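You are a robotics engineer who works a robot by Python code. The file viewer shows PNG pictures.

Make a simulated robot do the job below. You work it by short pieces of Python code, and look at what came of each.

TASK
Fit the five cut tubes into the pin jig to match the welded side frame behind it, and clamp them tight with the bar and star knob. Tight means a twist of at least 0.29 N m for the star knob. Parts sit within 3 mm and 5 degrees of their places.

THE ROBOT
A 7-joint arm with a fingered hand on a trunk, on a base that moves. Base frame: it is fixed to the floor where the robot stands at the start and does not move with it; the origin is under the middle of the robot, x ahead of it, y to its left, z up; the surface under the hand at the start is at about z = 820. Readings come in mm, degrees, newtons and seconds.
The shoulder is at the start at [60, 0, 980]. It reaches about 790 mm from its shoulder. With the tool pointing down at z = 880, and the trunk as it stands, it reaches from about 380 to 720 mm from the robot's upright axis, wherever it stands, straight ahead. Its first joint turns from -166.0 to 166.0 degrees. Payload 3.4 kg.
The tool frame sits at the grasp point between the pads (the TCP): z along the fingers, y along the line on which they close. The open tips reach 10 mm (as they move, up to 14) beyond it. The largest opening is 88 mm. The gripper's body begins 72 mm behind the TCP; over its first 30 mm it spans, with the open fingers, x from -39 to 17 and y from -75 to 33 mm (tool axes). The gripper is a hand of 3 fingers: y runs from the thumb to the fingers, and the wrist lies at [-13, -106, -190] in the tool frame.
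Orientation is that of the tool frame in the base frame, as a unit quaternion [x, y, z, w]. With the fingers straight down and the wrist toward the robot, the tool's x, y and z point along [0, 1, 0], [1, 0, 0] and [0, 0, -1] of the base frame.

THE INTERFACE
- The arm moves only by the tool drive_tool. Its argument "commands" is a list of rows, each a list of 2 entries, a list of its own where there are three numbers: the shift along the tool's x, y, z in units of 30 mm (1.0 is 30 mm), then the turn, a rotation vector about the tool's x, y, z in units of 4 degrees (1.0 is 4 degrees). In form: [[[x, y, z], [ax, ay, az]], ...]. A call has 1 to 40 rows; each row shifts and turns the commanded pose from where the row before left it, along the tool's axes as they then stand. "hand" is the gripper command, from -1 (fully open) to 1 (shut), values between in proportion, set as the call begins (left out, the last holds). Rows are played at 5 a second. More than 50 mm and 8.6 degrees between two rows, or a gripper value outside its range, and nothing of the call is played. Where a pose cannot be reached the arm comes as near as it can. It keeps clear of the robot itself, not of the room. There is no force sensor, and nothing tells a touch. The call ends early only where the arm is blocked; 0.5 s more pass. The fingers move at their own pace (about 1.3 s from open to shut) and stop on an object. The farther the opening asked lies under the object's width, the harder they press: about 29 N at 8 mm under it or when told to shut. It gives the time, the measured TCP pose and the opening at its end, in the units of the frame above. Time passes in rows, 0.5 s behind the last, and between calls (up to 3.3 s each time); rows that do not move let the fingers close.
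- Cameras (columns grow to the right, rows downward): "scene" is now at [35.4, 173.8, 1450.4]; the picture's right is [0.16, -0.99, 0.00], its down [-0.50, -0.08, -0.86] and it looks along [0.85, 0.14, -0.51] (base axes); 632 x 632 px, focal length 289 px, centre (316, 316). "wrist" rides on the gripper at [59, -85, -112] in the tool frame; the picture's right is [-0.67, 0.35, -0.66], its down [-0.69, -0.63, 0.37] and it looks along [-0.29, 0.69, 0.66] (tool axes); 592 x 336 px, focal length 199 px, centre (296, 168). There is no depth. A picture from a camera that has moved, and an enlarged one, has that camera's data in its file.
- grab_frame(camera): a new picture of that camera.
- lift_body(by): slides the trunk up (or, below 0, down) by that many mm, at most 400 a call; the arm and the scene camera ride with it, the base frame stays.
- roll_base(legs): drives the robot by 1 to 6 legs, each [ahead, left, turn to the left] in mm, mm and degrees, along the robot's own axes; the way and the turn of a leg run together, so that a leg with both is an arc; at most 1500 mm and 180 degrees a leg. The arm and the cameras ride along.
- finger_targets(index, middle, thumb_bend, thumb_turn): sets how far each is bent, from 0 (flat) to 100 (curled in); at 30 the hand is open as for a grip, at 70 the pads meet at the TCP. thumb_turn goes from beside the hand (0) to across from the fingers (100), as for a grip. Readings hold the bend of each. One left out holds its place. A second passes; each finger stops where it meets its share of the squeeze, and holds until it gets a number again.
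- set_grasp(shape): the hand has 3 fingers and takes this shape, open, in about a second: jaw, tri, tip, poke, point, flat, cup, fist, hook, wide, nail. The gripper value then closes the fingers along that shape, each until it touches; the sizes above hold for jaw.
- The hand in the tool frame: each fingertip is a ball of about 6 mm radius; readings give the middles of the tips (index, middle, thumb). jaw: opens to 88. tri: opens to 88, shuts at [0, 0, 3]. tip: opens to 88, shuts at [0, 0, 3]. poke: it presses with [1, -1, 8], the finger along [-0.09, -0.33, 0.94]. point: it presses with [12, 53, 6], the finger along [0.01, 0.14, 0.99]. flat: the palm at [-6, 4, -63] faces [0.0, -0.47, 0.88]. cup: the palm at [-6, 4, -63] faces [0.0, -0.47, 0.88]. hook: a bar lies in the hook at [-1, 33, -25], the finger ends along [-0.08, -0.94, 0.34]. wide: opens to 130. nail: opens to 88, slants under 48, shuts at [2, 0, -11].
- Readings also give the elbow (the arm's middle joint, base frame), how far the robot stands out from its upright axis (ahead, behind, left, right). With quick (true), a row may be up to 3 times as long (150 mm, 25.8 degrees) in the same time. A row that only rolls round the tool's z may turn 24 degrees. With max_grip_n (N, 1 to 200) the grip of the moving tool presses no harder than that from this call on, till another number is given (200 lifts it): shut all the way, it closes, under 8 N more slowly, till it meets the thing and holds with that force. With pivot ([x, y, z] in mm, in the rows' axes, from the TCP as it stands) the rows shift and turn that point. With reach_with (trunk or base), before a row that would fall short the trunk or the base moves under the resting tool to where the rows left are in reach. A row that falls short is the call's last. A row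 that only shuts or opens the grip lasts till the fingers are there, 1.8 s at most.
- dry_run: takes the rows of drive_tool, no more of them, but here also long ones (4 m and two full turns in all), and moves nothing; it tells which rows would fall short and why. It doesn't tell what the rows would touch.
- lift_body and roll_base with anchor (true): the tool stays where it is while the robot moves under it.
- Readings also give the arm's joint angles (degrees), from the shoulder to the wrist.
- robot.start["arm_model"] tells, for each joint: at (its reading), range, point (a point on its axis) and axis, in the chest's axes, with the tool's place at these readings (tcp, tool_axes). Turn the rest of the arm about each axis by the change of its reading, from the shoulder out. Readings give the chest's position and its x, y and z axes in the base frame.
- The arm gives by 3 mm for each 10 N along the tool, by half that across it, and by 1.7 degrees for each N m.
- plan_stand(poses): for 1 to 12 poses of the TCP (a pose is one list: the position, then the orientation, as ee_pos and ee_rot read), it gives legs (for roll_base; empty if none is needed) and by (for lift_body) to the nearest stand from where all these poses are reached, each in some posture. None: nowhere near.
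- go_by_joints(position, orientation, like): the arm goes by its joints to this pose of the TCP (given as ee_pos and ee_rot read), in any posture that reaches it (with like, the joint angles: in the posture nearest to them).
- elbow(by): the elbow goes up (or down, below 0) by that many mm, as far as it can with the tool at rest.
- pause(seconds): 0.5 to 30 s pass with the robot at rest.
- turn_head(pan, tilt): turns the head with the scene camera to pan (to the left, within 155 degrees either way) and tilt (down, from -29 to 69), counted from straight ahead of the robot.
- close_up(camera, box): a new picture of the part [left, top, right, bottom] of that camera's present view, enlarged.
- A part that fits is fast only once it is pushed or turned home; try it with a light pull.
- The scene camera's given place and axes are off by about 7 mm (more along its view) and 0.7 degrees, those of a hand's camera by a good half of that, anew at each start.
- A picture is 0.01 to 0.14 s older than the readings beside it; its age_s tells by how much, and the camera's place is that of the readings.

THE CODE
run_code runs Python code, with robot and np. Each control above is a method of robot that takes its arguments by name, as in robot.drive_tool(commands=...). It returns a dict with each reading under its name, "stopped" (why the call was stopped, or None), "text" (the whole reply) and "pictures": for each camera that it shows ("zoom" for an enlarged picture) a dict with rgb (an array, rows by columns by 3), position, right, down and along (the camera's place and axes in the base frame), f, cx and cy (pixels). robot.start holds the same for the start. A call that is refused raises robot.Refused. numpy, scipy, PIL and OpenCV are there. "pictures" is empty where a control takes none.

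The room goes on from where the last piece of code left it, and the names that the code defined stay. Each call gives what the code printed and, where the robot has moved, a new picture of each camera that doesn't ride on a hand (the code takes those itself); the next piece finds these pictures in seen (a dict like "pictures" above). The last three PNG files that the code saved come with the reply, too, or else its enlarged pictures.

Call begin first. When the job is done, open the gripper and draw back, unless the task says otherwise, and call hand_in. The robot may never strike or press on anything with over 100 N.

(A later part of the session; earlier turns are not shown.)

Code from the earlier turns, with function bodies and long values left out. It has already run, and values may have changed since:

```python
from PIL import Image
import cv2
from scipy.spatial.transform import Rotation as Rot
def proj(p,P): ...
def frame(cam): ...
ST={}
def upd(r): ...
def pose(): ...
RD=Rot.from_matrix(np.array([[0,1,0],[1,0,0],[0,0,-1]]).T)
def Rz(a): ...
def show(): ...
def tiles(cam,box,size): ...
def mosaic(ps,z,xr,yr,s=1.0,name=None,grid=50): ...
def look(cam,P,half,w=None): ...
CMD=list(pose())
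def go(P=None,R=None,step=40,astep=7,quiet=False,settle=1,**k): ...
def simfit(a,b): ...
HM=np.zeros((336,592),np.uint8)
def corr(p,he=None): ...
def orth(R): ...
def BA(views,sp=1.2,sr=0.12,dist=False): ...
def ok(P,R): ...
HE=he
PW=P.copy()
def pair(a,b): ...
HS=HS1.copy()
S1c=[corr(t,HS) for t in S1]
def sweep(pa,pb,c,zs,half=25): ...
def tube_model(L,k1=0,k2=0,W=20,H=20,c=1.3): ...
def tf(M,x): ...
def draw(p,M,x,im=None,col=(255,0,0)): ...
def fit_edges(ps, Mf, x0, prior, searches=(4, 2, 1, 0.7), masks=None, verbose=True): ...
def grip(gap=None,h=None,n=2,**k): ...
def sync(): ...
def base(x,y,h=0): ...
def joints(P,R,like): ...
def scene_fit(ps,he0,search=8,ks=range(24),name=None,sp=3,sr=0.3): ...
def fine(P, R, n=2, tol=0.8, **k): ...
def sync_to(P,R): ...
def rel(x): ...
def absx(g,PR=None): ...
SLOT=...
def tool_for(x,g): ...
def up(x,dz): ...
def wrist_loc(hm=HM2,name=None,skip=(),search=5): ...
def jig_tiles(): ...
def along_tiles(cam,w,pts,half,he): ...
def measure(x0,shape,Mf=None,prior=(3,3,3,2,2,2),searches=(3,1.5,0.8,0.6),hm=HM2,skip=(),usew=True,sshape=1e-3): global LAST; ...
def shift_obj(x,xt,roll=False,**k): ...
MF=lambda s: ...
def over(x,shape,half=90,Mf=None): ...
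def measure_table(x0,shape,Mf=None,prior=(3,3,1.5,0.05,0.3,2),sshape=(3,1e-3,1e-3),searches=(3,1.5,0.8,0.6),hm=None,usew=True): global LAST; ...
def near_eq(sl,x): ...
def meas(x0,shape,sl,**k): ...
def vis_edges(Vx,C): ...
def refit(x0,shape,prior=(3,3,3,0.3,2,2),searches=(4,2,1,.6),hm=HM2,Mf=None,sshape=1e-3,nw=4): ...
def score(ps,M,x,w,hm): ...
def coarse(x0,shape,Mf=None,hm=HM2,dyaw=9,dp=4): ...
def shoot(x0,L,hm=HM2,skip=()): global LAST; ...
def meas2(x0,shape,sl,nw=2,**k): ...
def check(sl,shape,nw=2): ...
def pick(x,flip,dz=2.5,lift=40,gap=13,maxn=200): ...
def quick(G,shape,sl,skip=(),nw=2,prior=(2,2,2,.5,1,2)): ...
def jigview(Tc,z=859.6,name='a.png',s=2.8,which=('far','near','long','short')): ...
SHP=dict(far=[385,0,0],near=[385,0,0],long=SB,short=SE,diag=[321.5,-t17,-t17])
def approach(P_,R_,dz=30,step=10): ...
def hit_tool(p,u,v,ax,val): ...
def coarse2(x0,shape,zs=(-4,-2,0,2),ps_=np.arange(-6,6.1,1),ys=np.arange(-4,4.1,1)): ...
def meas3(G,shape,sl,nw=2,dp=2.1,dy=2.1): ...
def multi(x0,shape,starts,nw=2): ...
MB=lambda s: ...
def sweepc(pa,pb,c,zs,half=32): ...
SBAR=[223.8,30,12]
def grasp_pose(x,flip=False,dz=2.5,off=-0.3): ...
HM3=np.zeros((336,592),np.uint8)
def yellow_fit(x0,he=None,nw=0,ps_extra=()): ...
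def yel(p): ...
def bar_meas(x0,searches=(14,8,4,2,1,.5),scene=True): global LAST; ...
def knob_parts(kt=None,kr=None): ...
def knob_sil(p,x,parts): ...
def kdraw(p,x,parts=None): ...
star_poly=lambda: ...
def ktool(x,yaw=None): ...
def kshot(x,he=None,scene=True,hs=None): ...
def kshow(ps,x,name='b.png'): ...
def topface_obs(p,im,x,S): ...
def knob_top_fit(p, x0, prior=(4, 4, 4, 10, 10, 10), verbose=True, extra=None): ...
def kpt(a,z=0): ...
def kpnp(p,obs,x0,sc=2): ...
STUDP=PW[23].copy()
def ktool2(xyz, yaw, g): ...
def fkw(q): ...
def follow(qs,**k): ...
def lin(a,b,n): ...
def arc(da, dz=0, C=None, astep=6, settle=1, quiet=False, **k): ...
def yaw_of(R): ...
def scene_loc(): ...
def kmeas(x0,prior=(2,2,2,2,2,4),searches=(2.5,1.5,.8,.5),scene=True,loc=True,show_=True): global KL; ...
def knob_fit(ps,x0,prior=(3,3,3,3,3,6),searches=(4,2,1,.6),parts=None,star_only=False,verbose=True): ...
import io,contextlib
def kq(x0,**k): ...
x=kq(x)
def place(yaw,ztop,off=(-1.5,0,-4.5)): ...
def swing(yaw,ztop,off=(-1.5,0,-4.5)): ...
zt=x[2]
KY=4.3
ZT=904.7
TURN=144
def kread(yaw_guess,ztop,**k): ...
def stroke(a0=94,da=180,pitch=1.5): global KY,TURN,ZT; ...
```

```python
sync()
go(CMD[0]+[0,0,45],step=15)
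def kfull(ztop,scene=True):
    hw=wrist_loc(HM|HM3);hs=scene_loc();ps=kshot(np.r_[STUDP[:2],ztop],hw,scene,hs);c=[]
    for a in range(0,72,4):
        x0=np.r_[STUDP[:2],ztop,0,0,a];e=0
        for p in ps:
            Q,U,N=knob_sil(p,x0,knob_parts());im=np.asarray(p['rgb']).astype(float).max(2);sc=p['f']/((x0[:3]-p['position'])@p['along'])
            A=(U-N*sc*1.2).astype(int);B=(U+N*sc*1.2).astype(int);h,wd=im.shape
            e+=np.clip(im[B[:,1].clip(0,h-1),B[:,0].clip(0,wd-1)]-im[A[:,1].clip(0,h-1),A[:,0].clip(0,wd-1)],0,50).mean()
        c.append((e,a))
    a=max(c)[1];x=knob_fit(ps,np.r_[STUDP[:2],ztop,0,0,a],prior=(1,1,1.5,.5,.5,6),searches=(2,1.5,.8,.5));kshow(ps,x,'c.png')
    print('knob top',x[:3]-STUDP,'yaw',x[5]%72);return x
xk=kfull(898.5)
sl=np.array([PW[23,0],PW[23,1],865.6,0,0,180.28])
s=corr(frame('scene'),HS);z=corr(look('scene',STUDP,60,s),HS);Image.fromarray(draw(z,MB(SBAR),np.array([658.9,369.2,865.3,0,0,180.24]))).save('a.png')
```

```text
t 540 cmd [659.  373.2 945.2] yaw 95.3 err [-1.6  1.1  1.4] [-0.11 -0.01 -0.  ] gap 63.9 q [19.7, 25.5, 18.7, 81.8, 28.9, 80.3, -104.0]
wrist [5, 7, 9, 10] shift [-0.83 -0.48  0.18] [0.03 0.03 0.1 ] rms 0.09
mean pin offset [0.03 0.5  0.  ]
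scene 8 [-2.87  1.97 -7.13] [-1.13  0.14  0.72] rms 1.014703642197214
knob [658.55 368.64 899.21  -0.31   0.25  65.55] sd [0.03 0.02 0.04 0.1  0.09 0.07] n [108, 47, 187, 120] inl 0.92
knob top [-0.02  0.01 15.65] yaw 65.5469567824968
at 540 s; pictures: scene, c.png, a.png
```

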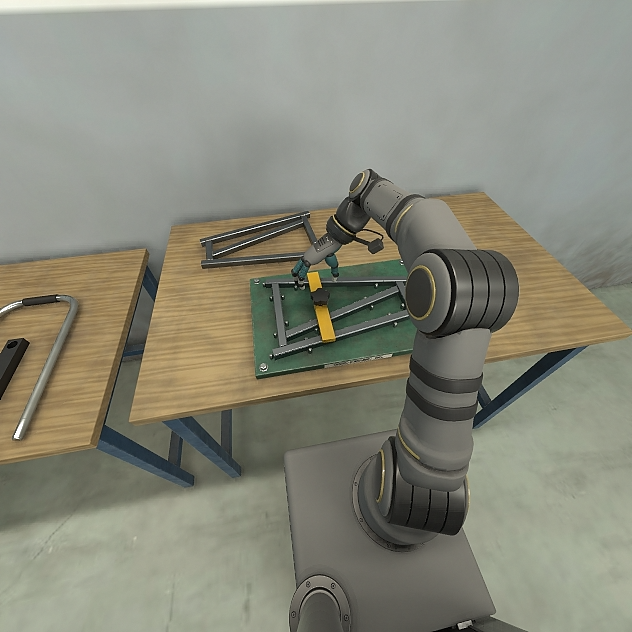

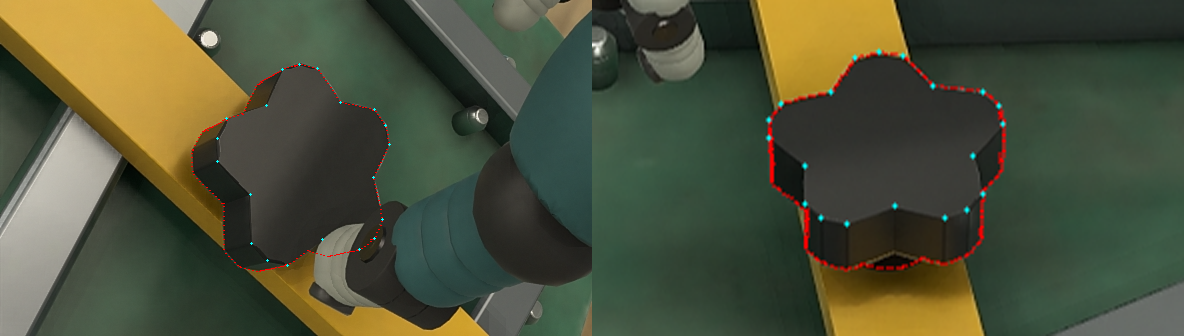

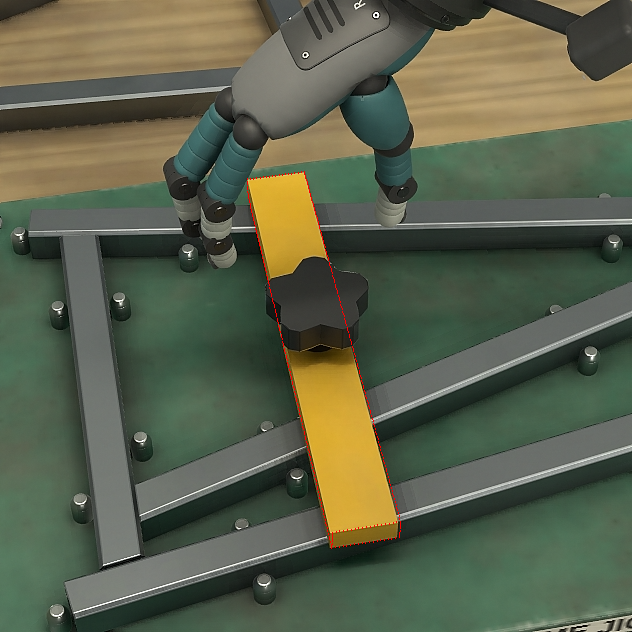

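```python
go([650,130,950],Rz(75)*RD,step=30)
go([650,150,895],Rz(75)*RD,step=15)
hw=wrist_loc(HM|HM3);w=corr(frame('wrist'),hw);zs=corr(look('wrist',STUDP,35,w),hw)
f=np.asarray(zs['rgb']).astype(np.float32);e=np.clip(255*(f/255)**0.6*1.15-10,0,255).astype(np.uint8)
e=cv2.resize(e,None,fx=2,fy=2,interpolation=cv2.INTER_CUBIC)
a=np.linspace(0,2*np.pi,48)
for zz_,col in ((871.3,(255,0,0)),(873.2,(0,255,255))):
    for u,v in proj(zs,np.c_[STUDP[0]+12*np.cos(a),STUDP[1]+12*np.sin(a),np.full(48,zz_)]): cv2.circle(e,(int(2*u),int(2*v)),1,col,-1)
Image.fromarray(e).save('a.png')
```

```text
t 542 cmd [650. 130. 950.] yaw 75.0 err [ 0.  -1.8 -0.7] [ 0.34 -0.04  0.41] gap 63.9 q [41.0, 36.9, 8.1, 62.7, 30.1, 93.6, -110.6]
t 544 cmd [650. 150. 895.] yaw 75.0 err [-0.1 -0.8 -2. ] [ 0.23 -0.03  0.41] gap 63.9 q [40.1, 36.1, 8.7, 74.7, 30.3, 83.2, -115.0]
wrist [10, 14, 17, 18, 19, 20, 21, 22] shift [-0.71 -0.9  -0.34] [-0.02  0.05 -0.05] rms 0.07
at 544 s; pictures: scene, a.png
```

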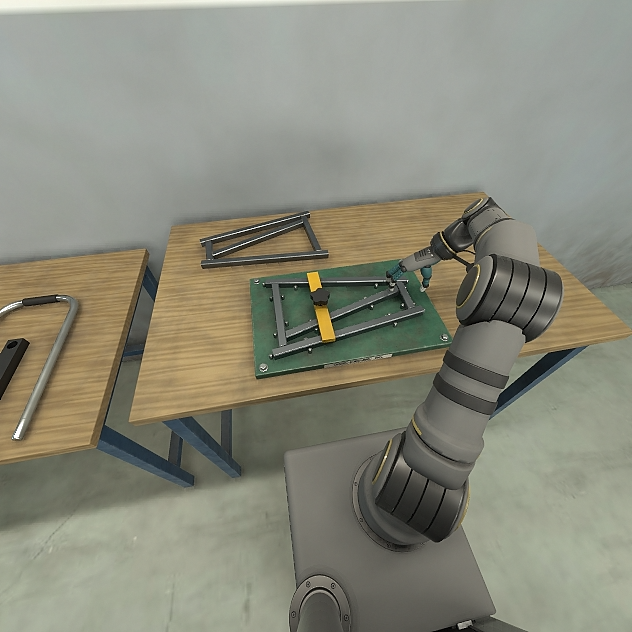

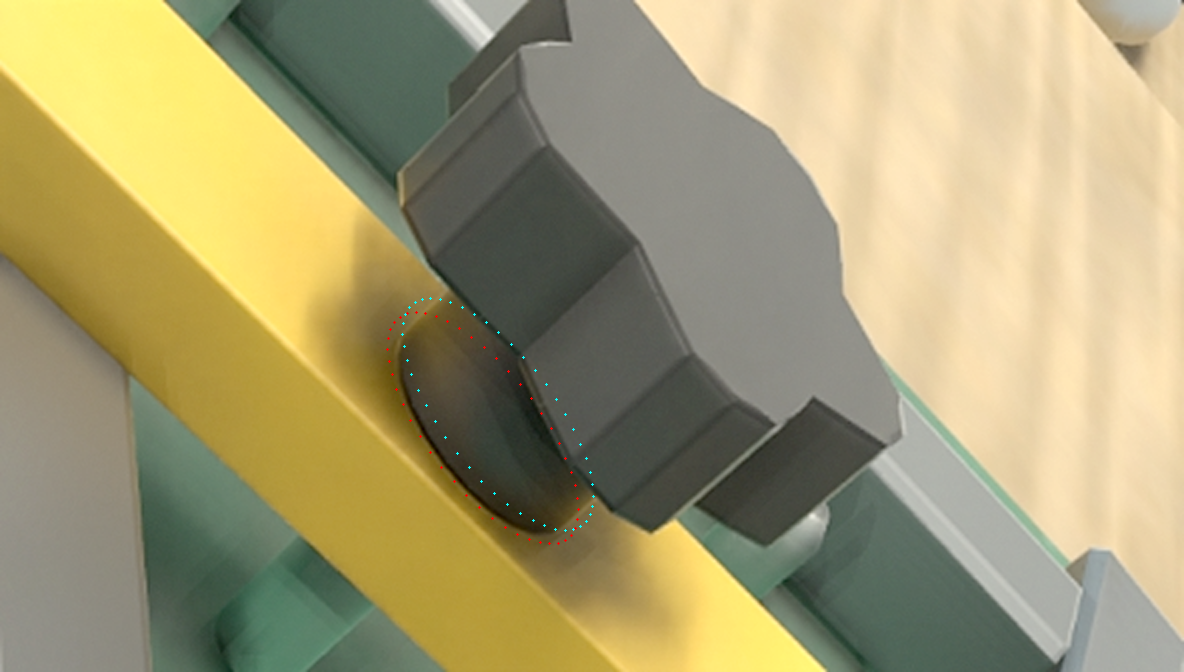

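```python
KH=27.8
go([650,200,950],Rz(80)*RD,step=25,quiet=True)
ZT=899.2
P_,R_=place(95,ZT+25,(-1.5,0,-4.5));go(P_,R_,step=25)
def true_pose():
    buf=io.StringIO()
    with contextlib.redirect_stdout(buf): hw=wrist_loc(HM|HM3)
    w=frame('wrist');a=corr(w,HE);b=corr(w,hw)
    Ra=np.array([a['right'],a['down'],a['along']]).T;Rb=np.array([b['right'],b['down'],b['along']]).T;D=Rot.from_matrix(orth(Rb@Ra.T))
    P,R=pose();return b['position']+D.apply(P-a['position']),D*R
Pt,Rt=true_pose();print(Pt-CMD[0],np.degrees((Rt*CMD[1].inv()).as_rotvec()))
CMD[0],CMD[1]=Pt,Rt
P_,R_=place(95,ZT,(-1.5,0,-4.5));go(P_,R_,step=8)
Pt,Rt=true_pose();print(Pt-CMD[0],np.degrees((Rt*CMD[1].inv()).as_rotvec()))
CMD[0],CMD[1]=Pt,Rt;go(P_,R_,step=8,quiet=True)
KY=65.55
y=kread(KY,ZT)
grip(31,n=6)
y=kread(KY,ZT)
Pt,Rt=true_pose();print(Pt-CMD[0],np.degrees((Rt*CMD[1].inv()).as_rotvec()))
```

```text
t 547 cmd [657.07 368.5  919.7 ] yaw 95.0 err [ 0.63  0.1  -0.1 ] [-0.01  0.23  0.04] gap 63.9 q [21.3, 27.4, 19.7, 84.4, 28.5, 77.2, -106.3]
[ 0.81 -0.74  0.26] [-0.01  0.22  0.03]
t 548 cmd [657.07 368.5  894.7 ] yaw 95.0 err [-0.87  1.6   1.  ] [0.1  0.23 0.04] gap 63.9 q [21.6, 28.6, 19.7, 87.4, 28.6, 73.7, -108.6]
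[-2.28  2.03  0.71] [0.12 0.25 0.13]
bottom-stud [  0.22  -0.05 -12.23] axis tilt [-0.52  0.21] yaw 65.65919386103837 rel [-0.12  0.68 -4.13] | cmd z 894.7
gap 35.4 tips [[5.5, 24.2, 3.0], [-9.6, 24.4, 3.0], [0.7, -26.1, 3.1]] [53.0, 53.0, 55.0, 100.0]
bottom-stud [  0.07  -0.35 -11.98] axis tilt [-0.72  0.69] yaw 65.37747801471309 rel [-0.41 -0.11 -4.17] | cmd z 894.7
[ 1.18 -0.29  0.26] [-0.   -0.49  0.04]
at 552 s; pictures: scene, b.png
```

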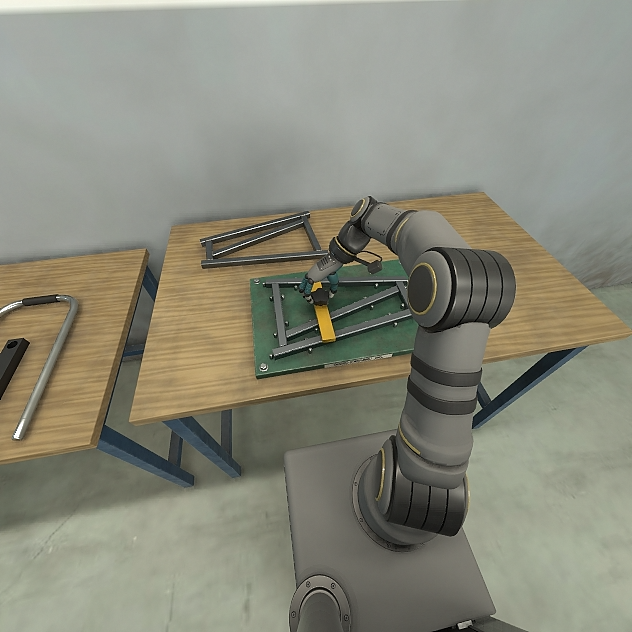

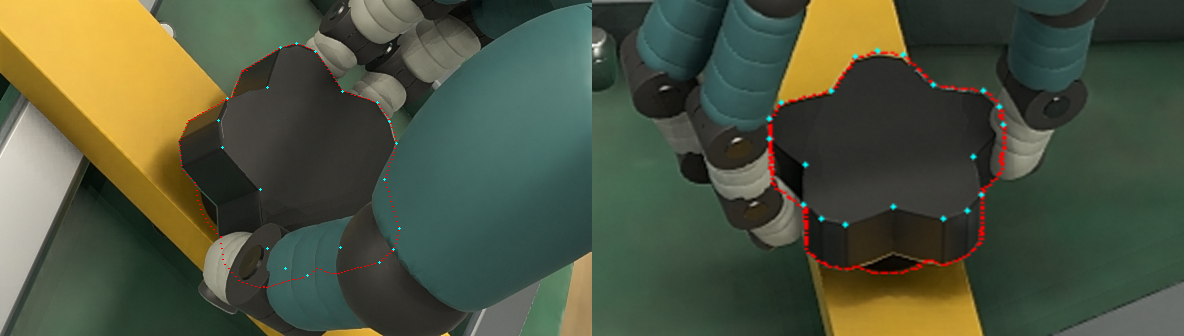

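```python
C_=STUDP-np.array([0.9,-0.2,0])
def tw():
    Pt,Rt=true_pose();e=np.degrees((Rt*CMD[1].inv()).as_rotvec());er=np.degrees((pose()[1]*CMD[1].inv()).as_rotvec())
    return Pt-CMD[0],e,er
def kyaw():
    global KY
    buf=io.StringIO()
    with contextlib.redirect_stdout(buf): y=kread(KY,ZT,loc=False)
    KY=y[5];return y
for i in range(7):
    arc(-3,C=C_,quiet=True,settle=2);d,e,er=tw();y=kyaw()
    print('hand %.0f'%yaw_of(CMD[1]),'knob %.1f'%KY,'twist %.2f / %.2f'%(e[2],er[2]),'d',d,'tilt',e[:2],ST['fingertips'])
    if e[2]>1.2 or np.linalg.norm(d)>5: break
```

```text
hand 92 knob 65.6 twist 0.16 / 0.18 d [ 0.98 -1.95  1.86] tilt [ 0.13 -0.21] [[6.5, 24.5, 3.7], [-9.7, 24.4, 4.2], [-1.5, -27.6, 3.0]]
hand 89 knob 64.8 twist 0.36 / 0.31 d [-0.04 -1.7  -0.25] tilt [ 0.08 -0.23] [[5.9, 24.5, 3.1], [-9.3, 25.2, 2.7], [-1.7, -26.1, 2.0]]
hand 86 knob 64.5 twist 0.78 / 0.79 d [ 0.88 -2.57  0.69] tilt [ 0.18 -0.13] [[6.3, 24.6, 3.1], [-7.8, 25.0, 2.9], [-1.7, -26.1, 2.0]]
hand 83 knob 62.7 twist 1.03 / 1.04 d [ 2.2  -1.36  0.72] tilt [ 0.23 -0.31] [[5.7, 24.5, 3.9], [-8.9, 25.0, 3.5], [-1.7, -26.1, 2.0]]
hand 80 knob 58.9 twist 1.17 / 1.17 d [ 0.4  -0.37  0.35] tilt [ 0.32 -0.37] [[5.7, 24.5, 3.9], [-8.9, 25.0, 3.5], [-0.2, -26.7, 1.6]]
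hand 77 knob 54.9 twist 1.19 / 1.18 d [-0.9  -0.06 -0.37] tilt [ 0.44 -0.11] [[5.3, 25.4, 3.4], [-8.9, 25.0, 3.5], [1.1, -26.0, 1.9]]
hand 74 knob 53.2 twist 0.83 / 0.83 d [0.57 0.14 0.6 ] tilt [ 0.08 -0.16] [[5.3, 25.4, 3.4], [-9.2, 25.0, 4.5], [1.8, -25.8, 3.1]]
at 557 s; pictures: scene, b.png
```

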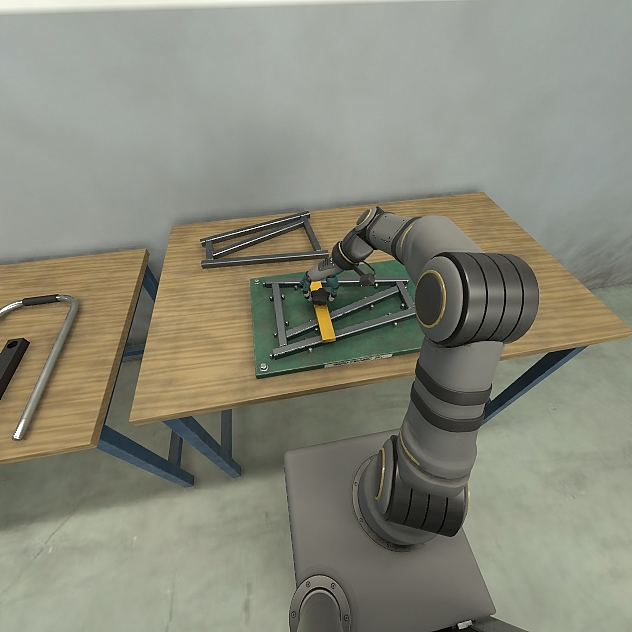

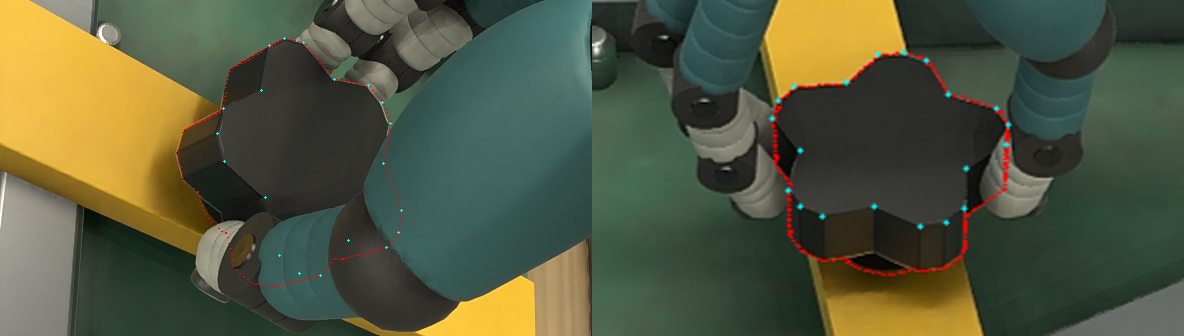

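```python
for i in range(4):
    arc(-3,C=C_,quiet=True,settle=2);d,e,er=tw();y=kyaw()
    print('hand %.0f'%yaw_of(CMD[1]),'knob %.1f'%KY,'twist %.2f / %.2f'%(e[2],er[2]),'d',d,'tilt',e[:2],ST['fingertips'])
    if e[2]>1.5 or np.linalg.norm(d)>5: break
grip(64,n=5)
d,e,er=tw();y=kyaw();print('released: knob %.1f'%KY,'twist %.2f / %.2f'%(e[2],er[2]),d,y[:3]-STUDP)
```

```text
hand 71 knob 51.9 twist 1.08 / 1.05 d [ 0.77  0.07 -0.38] tilt [-0.03 -0.01] [[6.1, 23.3, 3.3], [-8.6, 25.5, 2.7], [0.5, -26.7, 2.3]]
hand 68 knob 51.7 twist 0.72 / 0.68 d [ 0.96  0.2  -0.32] tilt [ 0.03 -0.37] [[4.8, 23.6, 2.9], [-8.6, 25.5, 2.7], [0.5, -26.7, 2.3]]
hand 65 knob 51.9 twist 0.63 / 0.65 d [ 3.55 -0.82  0.28] tilt [ 0.   -0.45] [[4.8, 23.6, 2.9], [-9.4, 24.3, 3.1], [1.2, -27.2, 3.5]]
hand 62 knob 52.1 twist 0.49 / 0.46 d [ 3.69 -1.27  0.32] tilt [-0.12 -0.47] [[6.6, 24.9, 2.9], [-9.4, 24.3, 3.1], [0.3, -26.3, 2.6]]
gap 65.0 tips [[4.8, 38.1, 3.6], [-9.6, 38.0, 2.7], [-0.4, -39.0, 2.9]] [41.0, 41.0, 40.0, 99.0]
released: knob 52.1 twist -0.09 / -0.13 [ 2.14 -0.79 -2.22] [-0.23  0.42 16.44]
at 563 s; pictures: scene, b.png
```

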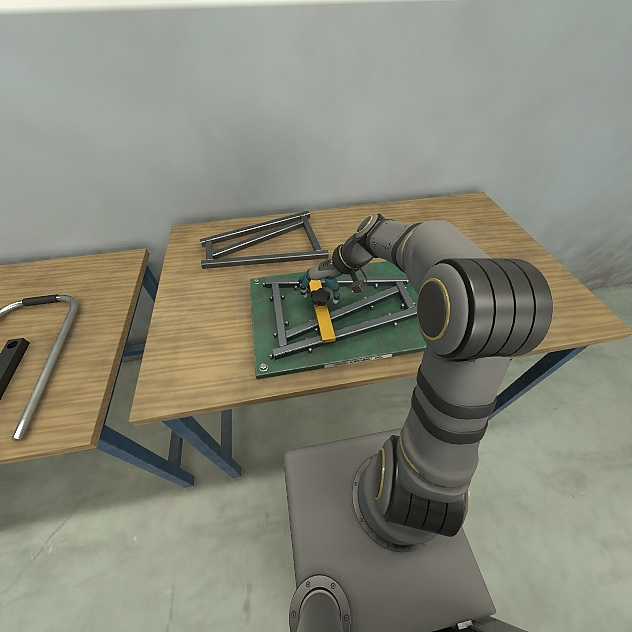

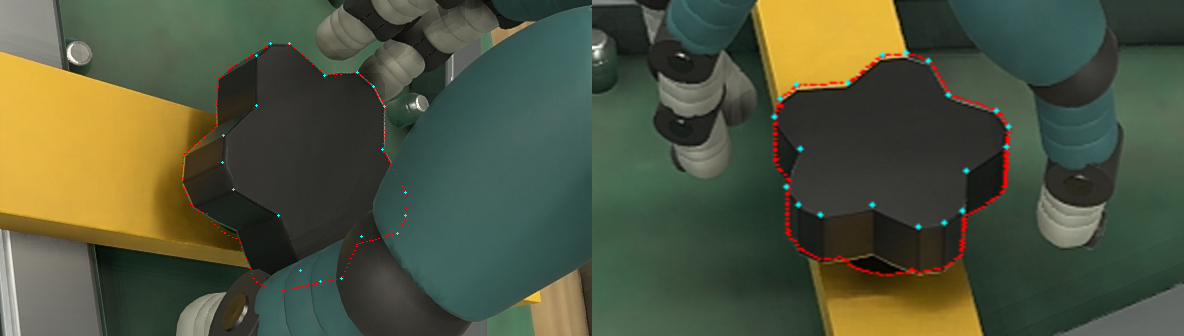

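```python
sync()
go(CMD[0]+[0,0,70],step=15)
grip(h=-1,n=3)
go([600,150,1060],Rz(0)*RD)
r=upd(robot.lift_body(by=140));sync()
go([560,0,1200],Rz(-15)*RD)
base(230,170)
upd(robot.turn_head(pan=0,tilt=55))
T=jig_tiles();h=scene_fit(T,HS,search=5,sp=1.5,sr=0.15,ks=range(23));Tc=[corr(t,h) for t in T]
jigview(Tc,which=SHP.keys())
TOPONLY=True
for k in SHP:
    x=fit_edges(Tc,MF,np.r_[SLOT[k],SHP[k]],[1,1,.01,.01,.01,1,.01,.001,.001],searches=(1.5,.8,.5),verbose=False);print(k,x[:6]-SLOT[k])
TOPONLY=False
x=fit_edges([yel(p) for p in Tc],MB,np.r_[sl,SBAR],[2,2,.01,.01,.01,2,.01,.01,.01],searches=(3,1.5,.8),masks=lambda p,Q:abs(Q[:,0]-675)<50,verbose=False);print('bar',x[:6]-sl)
S4=[corr(t,h) for t in tiles('scene',[190,210,340,300],106)]
a=mosaic(S1c,840,(860,1160),(270,740),1.3,None,0);b=mosaic(S4,840,(860,1160),(270,740),1.3,None,0)
Image.fromarray(np.hstack([a,b])).save('b.png')
```

```text
t 564 cmd [659.1 368.1 963.4] yaw 61.9 err [-0.8  0.1  0.8] [-0.11  0.03 -0.  ] gap 65.0 q [21.6, 10.9, 16.5, 97.7, 35.7, 60.9, -82.2]
gap 83.5 tips [[4.8, 49.5, 1.7], [-10.1, 49.8, 3.0], [-0.5, -49.5, 2.0]] [30.0, 30.0, 34.0, 97.0]
t 572 cmd [ 600.  150. 1060.] yaw 0.0 err [-0.3 -0.2  0.5] [ 0.24 -0.08 -0.08] gap 83.5 q [36.6, -7.2, 1.9, 99.9, 24.1, 57.9, -41.9]
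t 577 cmd [ 560.    0. 1200.] yaw -15.0 err [0.3 1.9 2.3] [0.   0.   0.14] gap 83.5 q [44.4, 5.2, -9.9, 86.0, 26.5, 61.2, -46.0]
t 578.4 P [ 615.2 -140.7 1203.5] rel [  0.02  -0.16 -15.11] gap 83.5 q [44.4, 5.2, -9.9, 85.9, 26.5, 61.3, -45.9] base [230.2, 175.4, -0.0]
mean pin offset [-0.09  0.09  0.  ]
scene 11 [-1.54  1.7  -6.89] [-1.15 -0.01  0.72] rms 0.14649989503561497
far [-1.54 -0.22 -0.   -0.    0.   -0.1 ]
near [-0.53 -0.14 -0.   -0.   -0.   -0.01]
long [-0.74 -1.12 -0.   -0.    0.    0.02]
short [-0.29  0.98 -0.    0.    0.   -0.05]
diag [-1.81  0.63 -0.   -0.   -0.    0.31]
bar [-0.56  0.84 -0.   -0.   -0.01 -0.19]
at 579 s; pictures: scene, a.png, b.png
```

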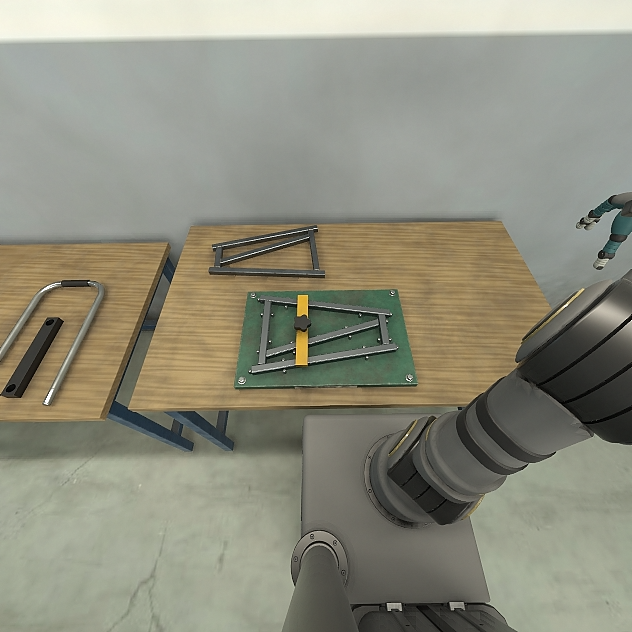

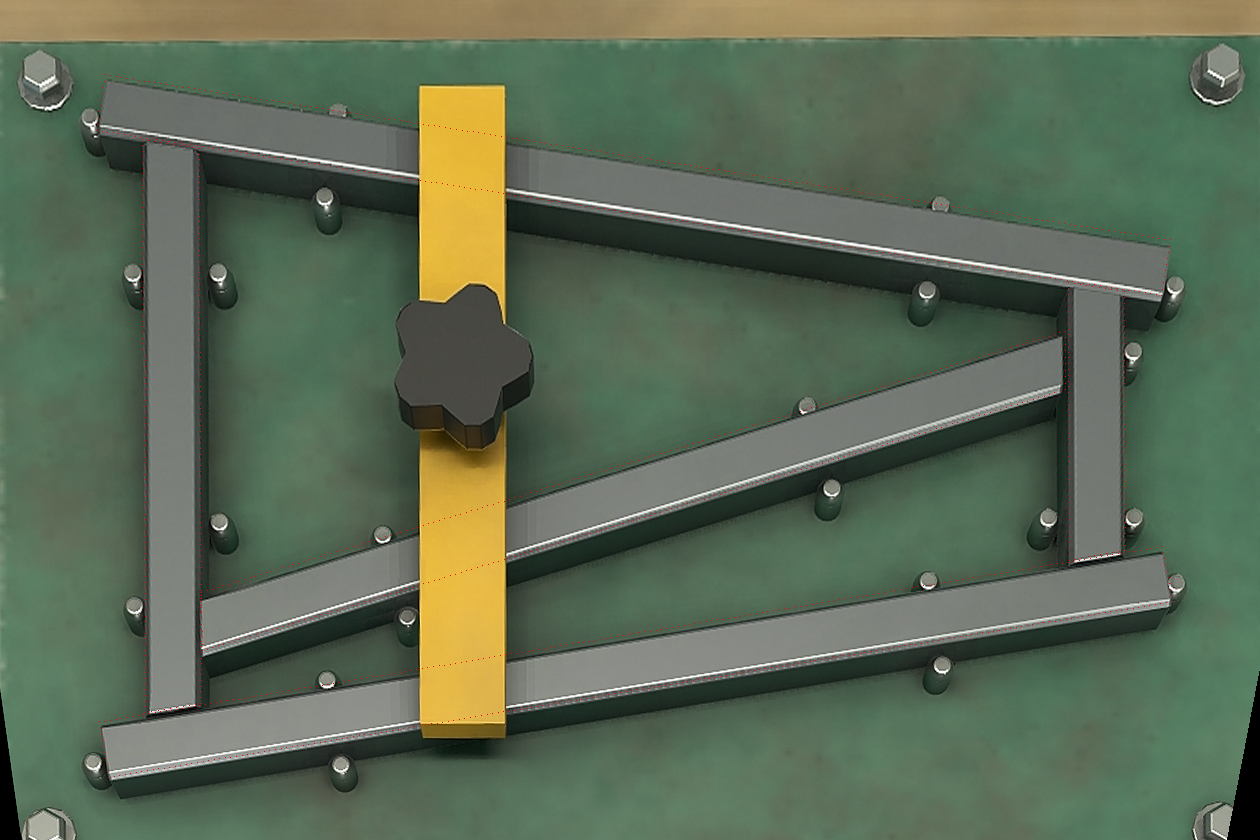

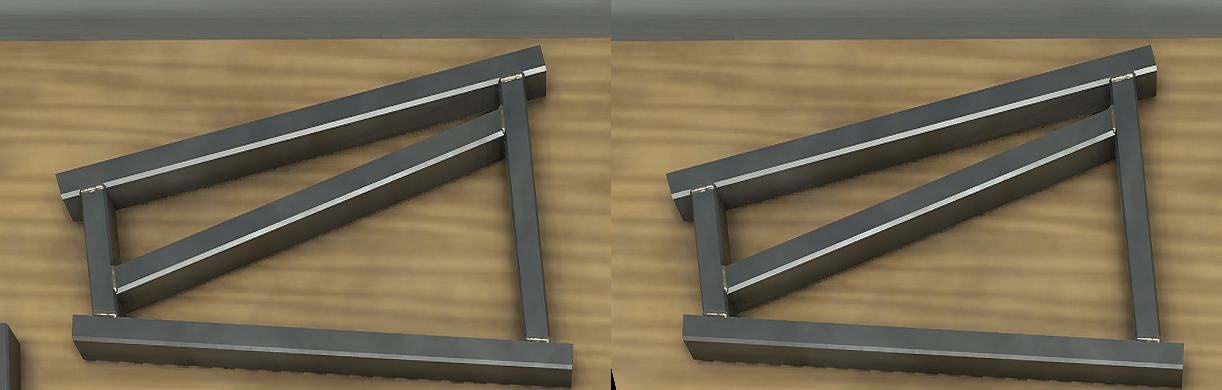

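Request:
hand_in()

```text
Handed in.
```

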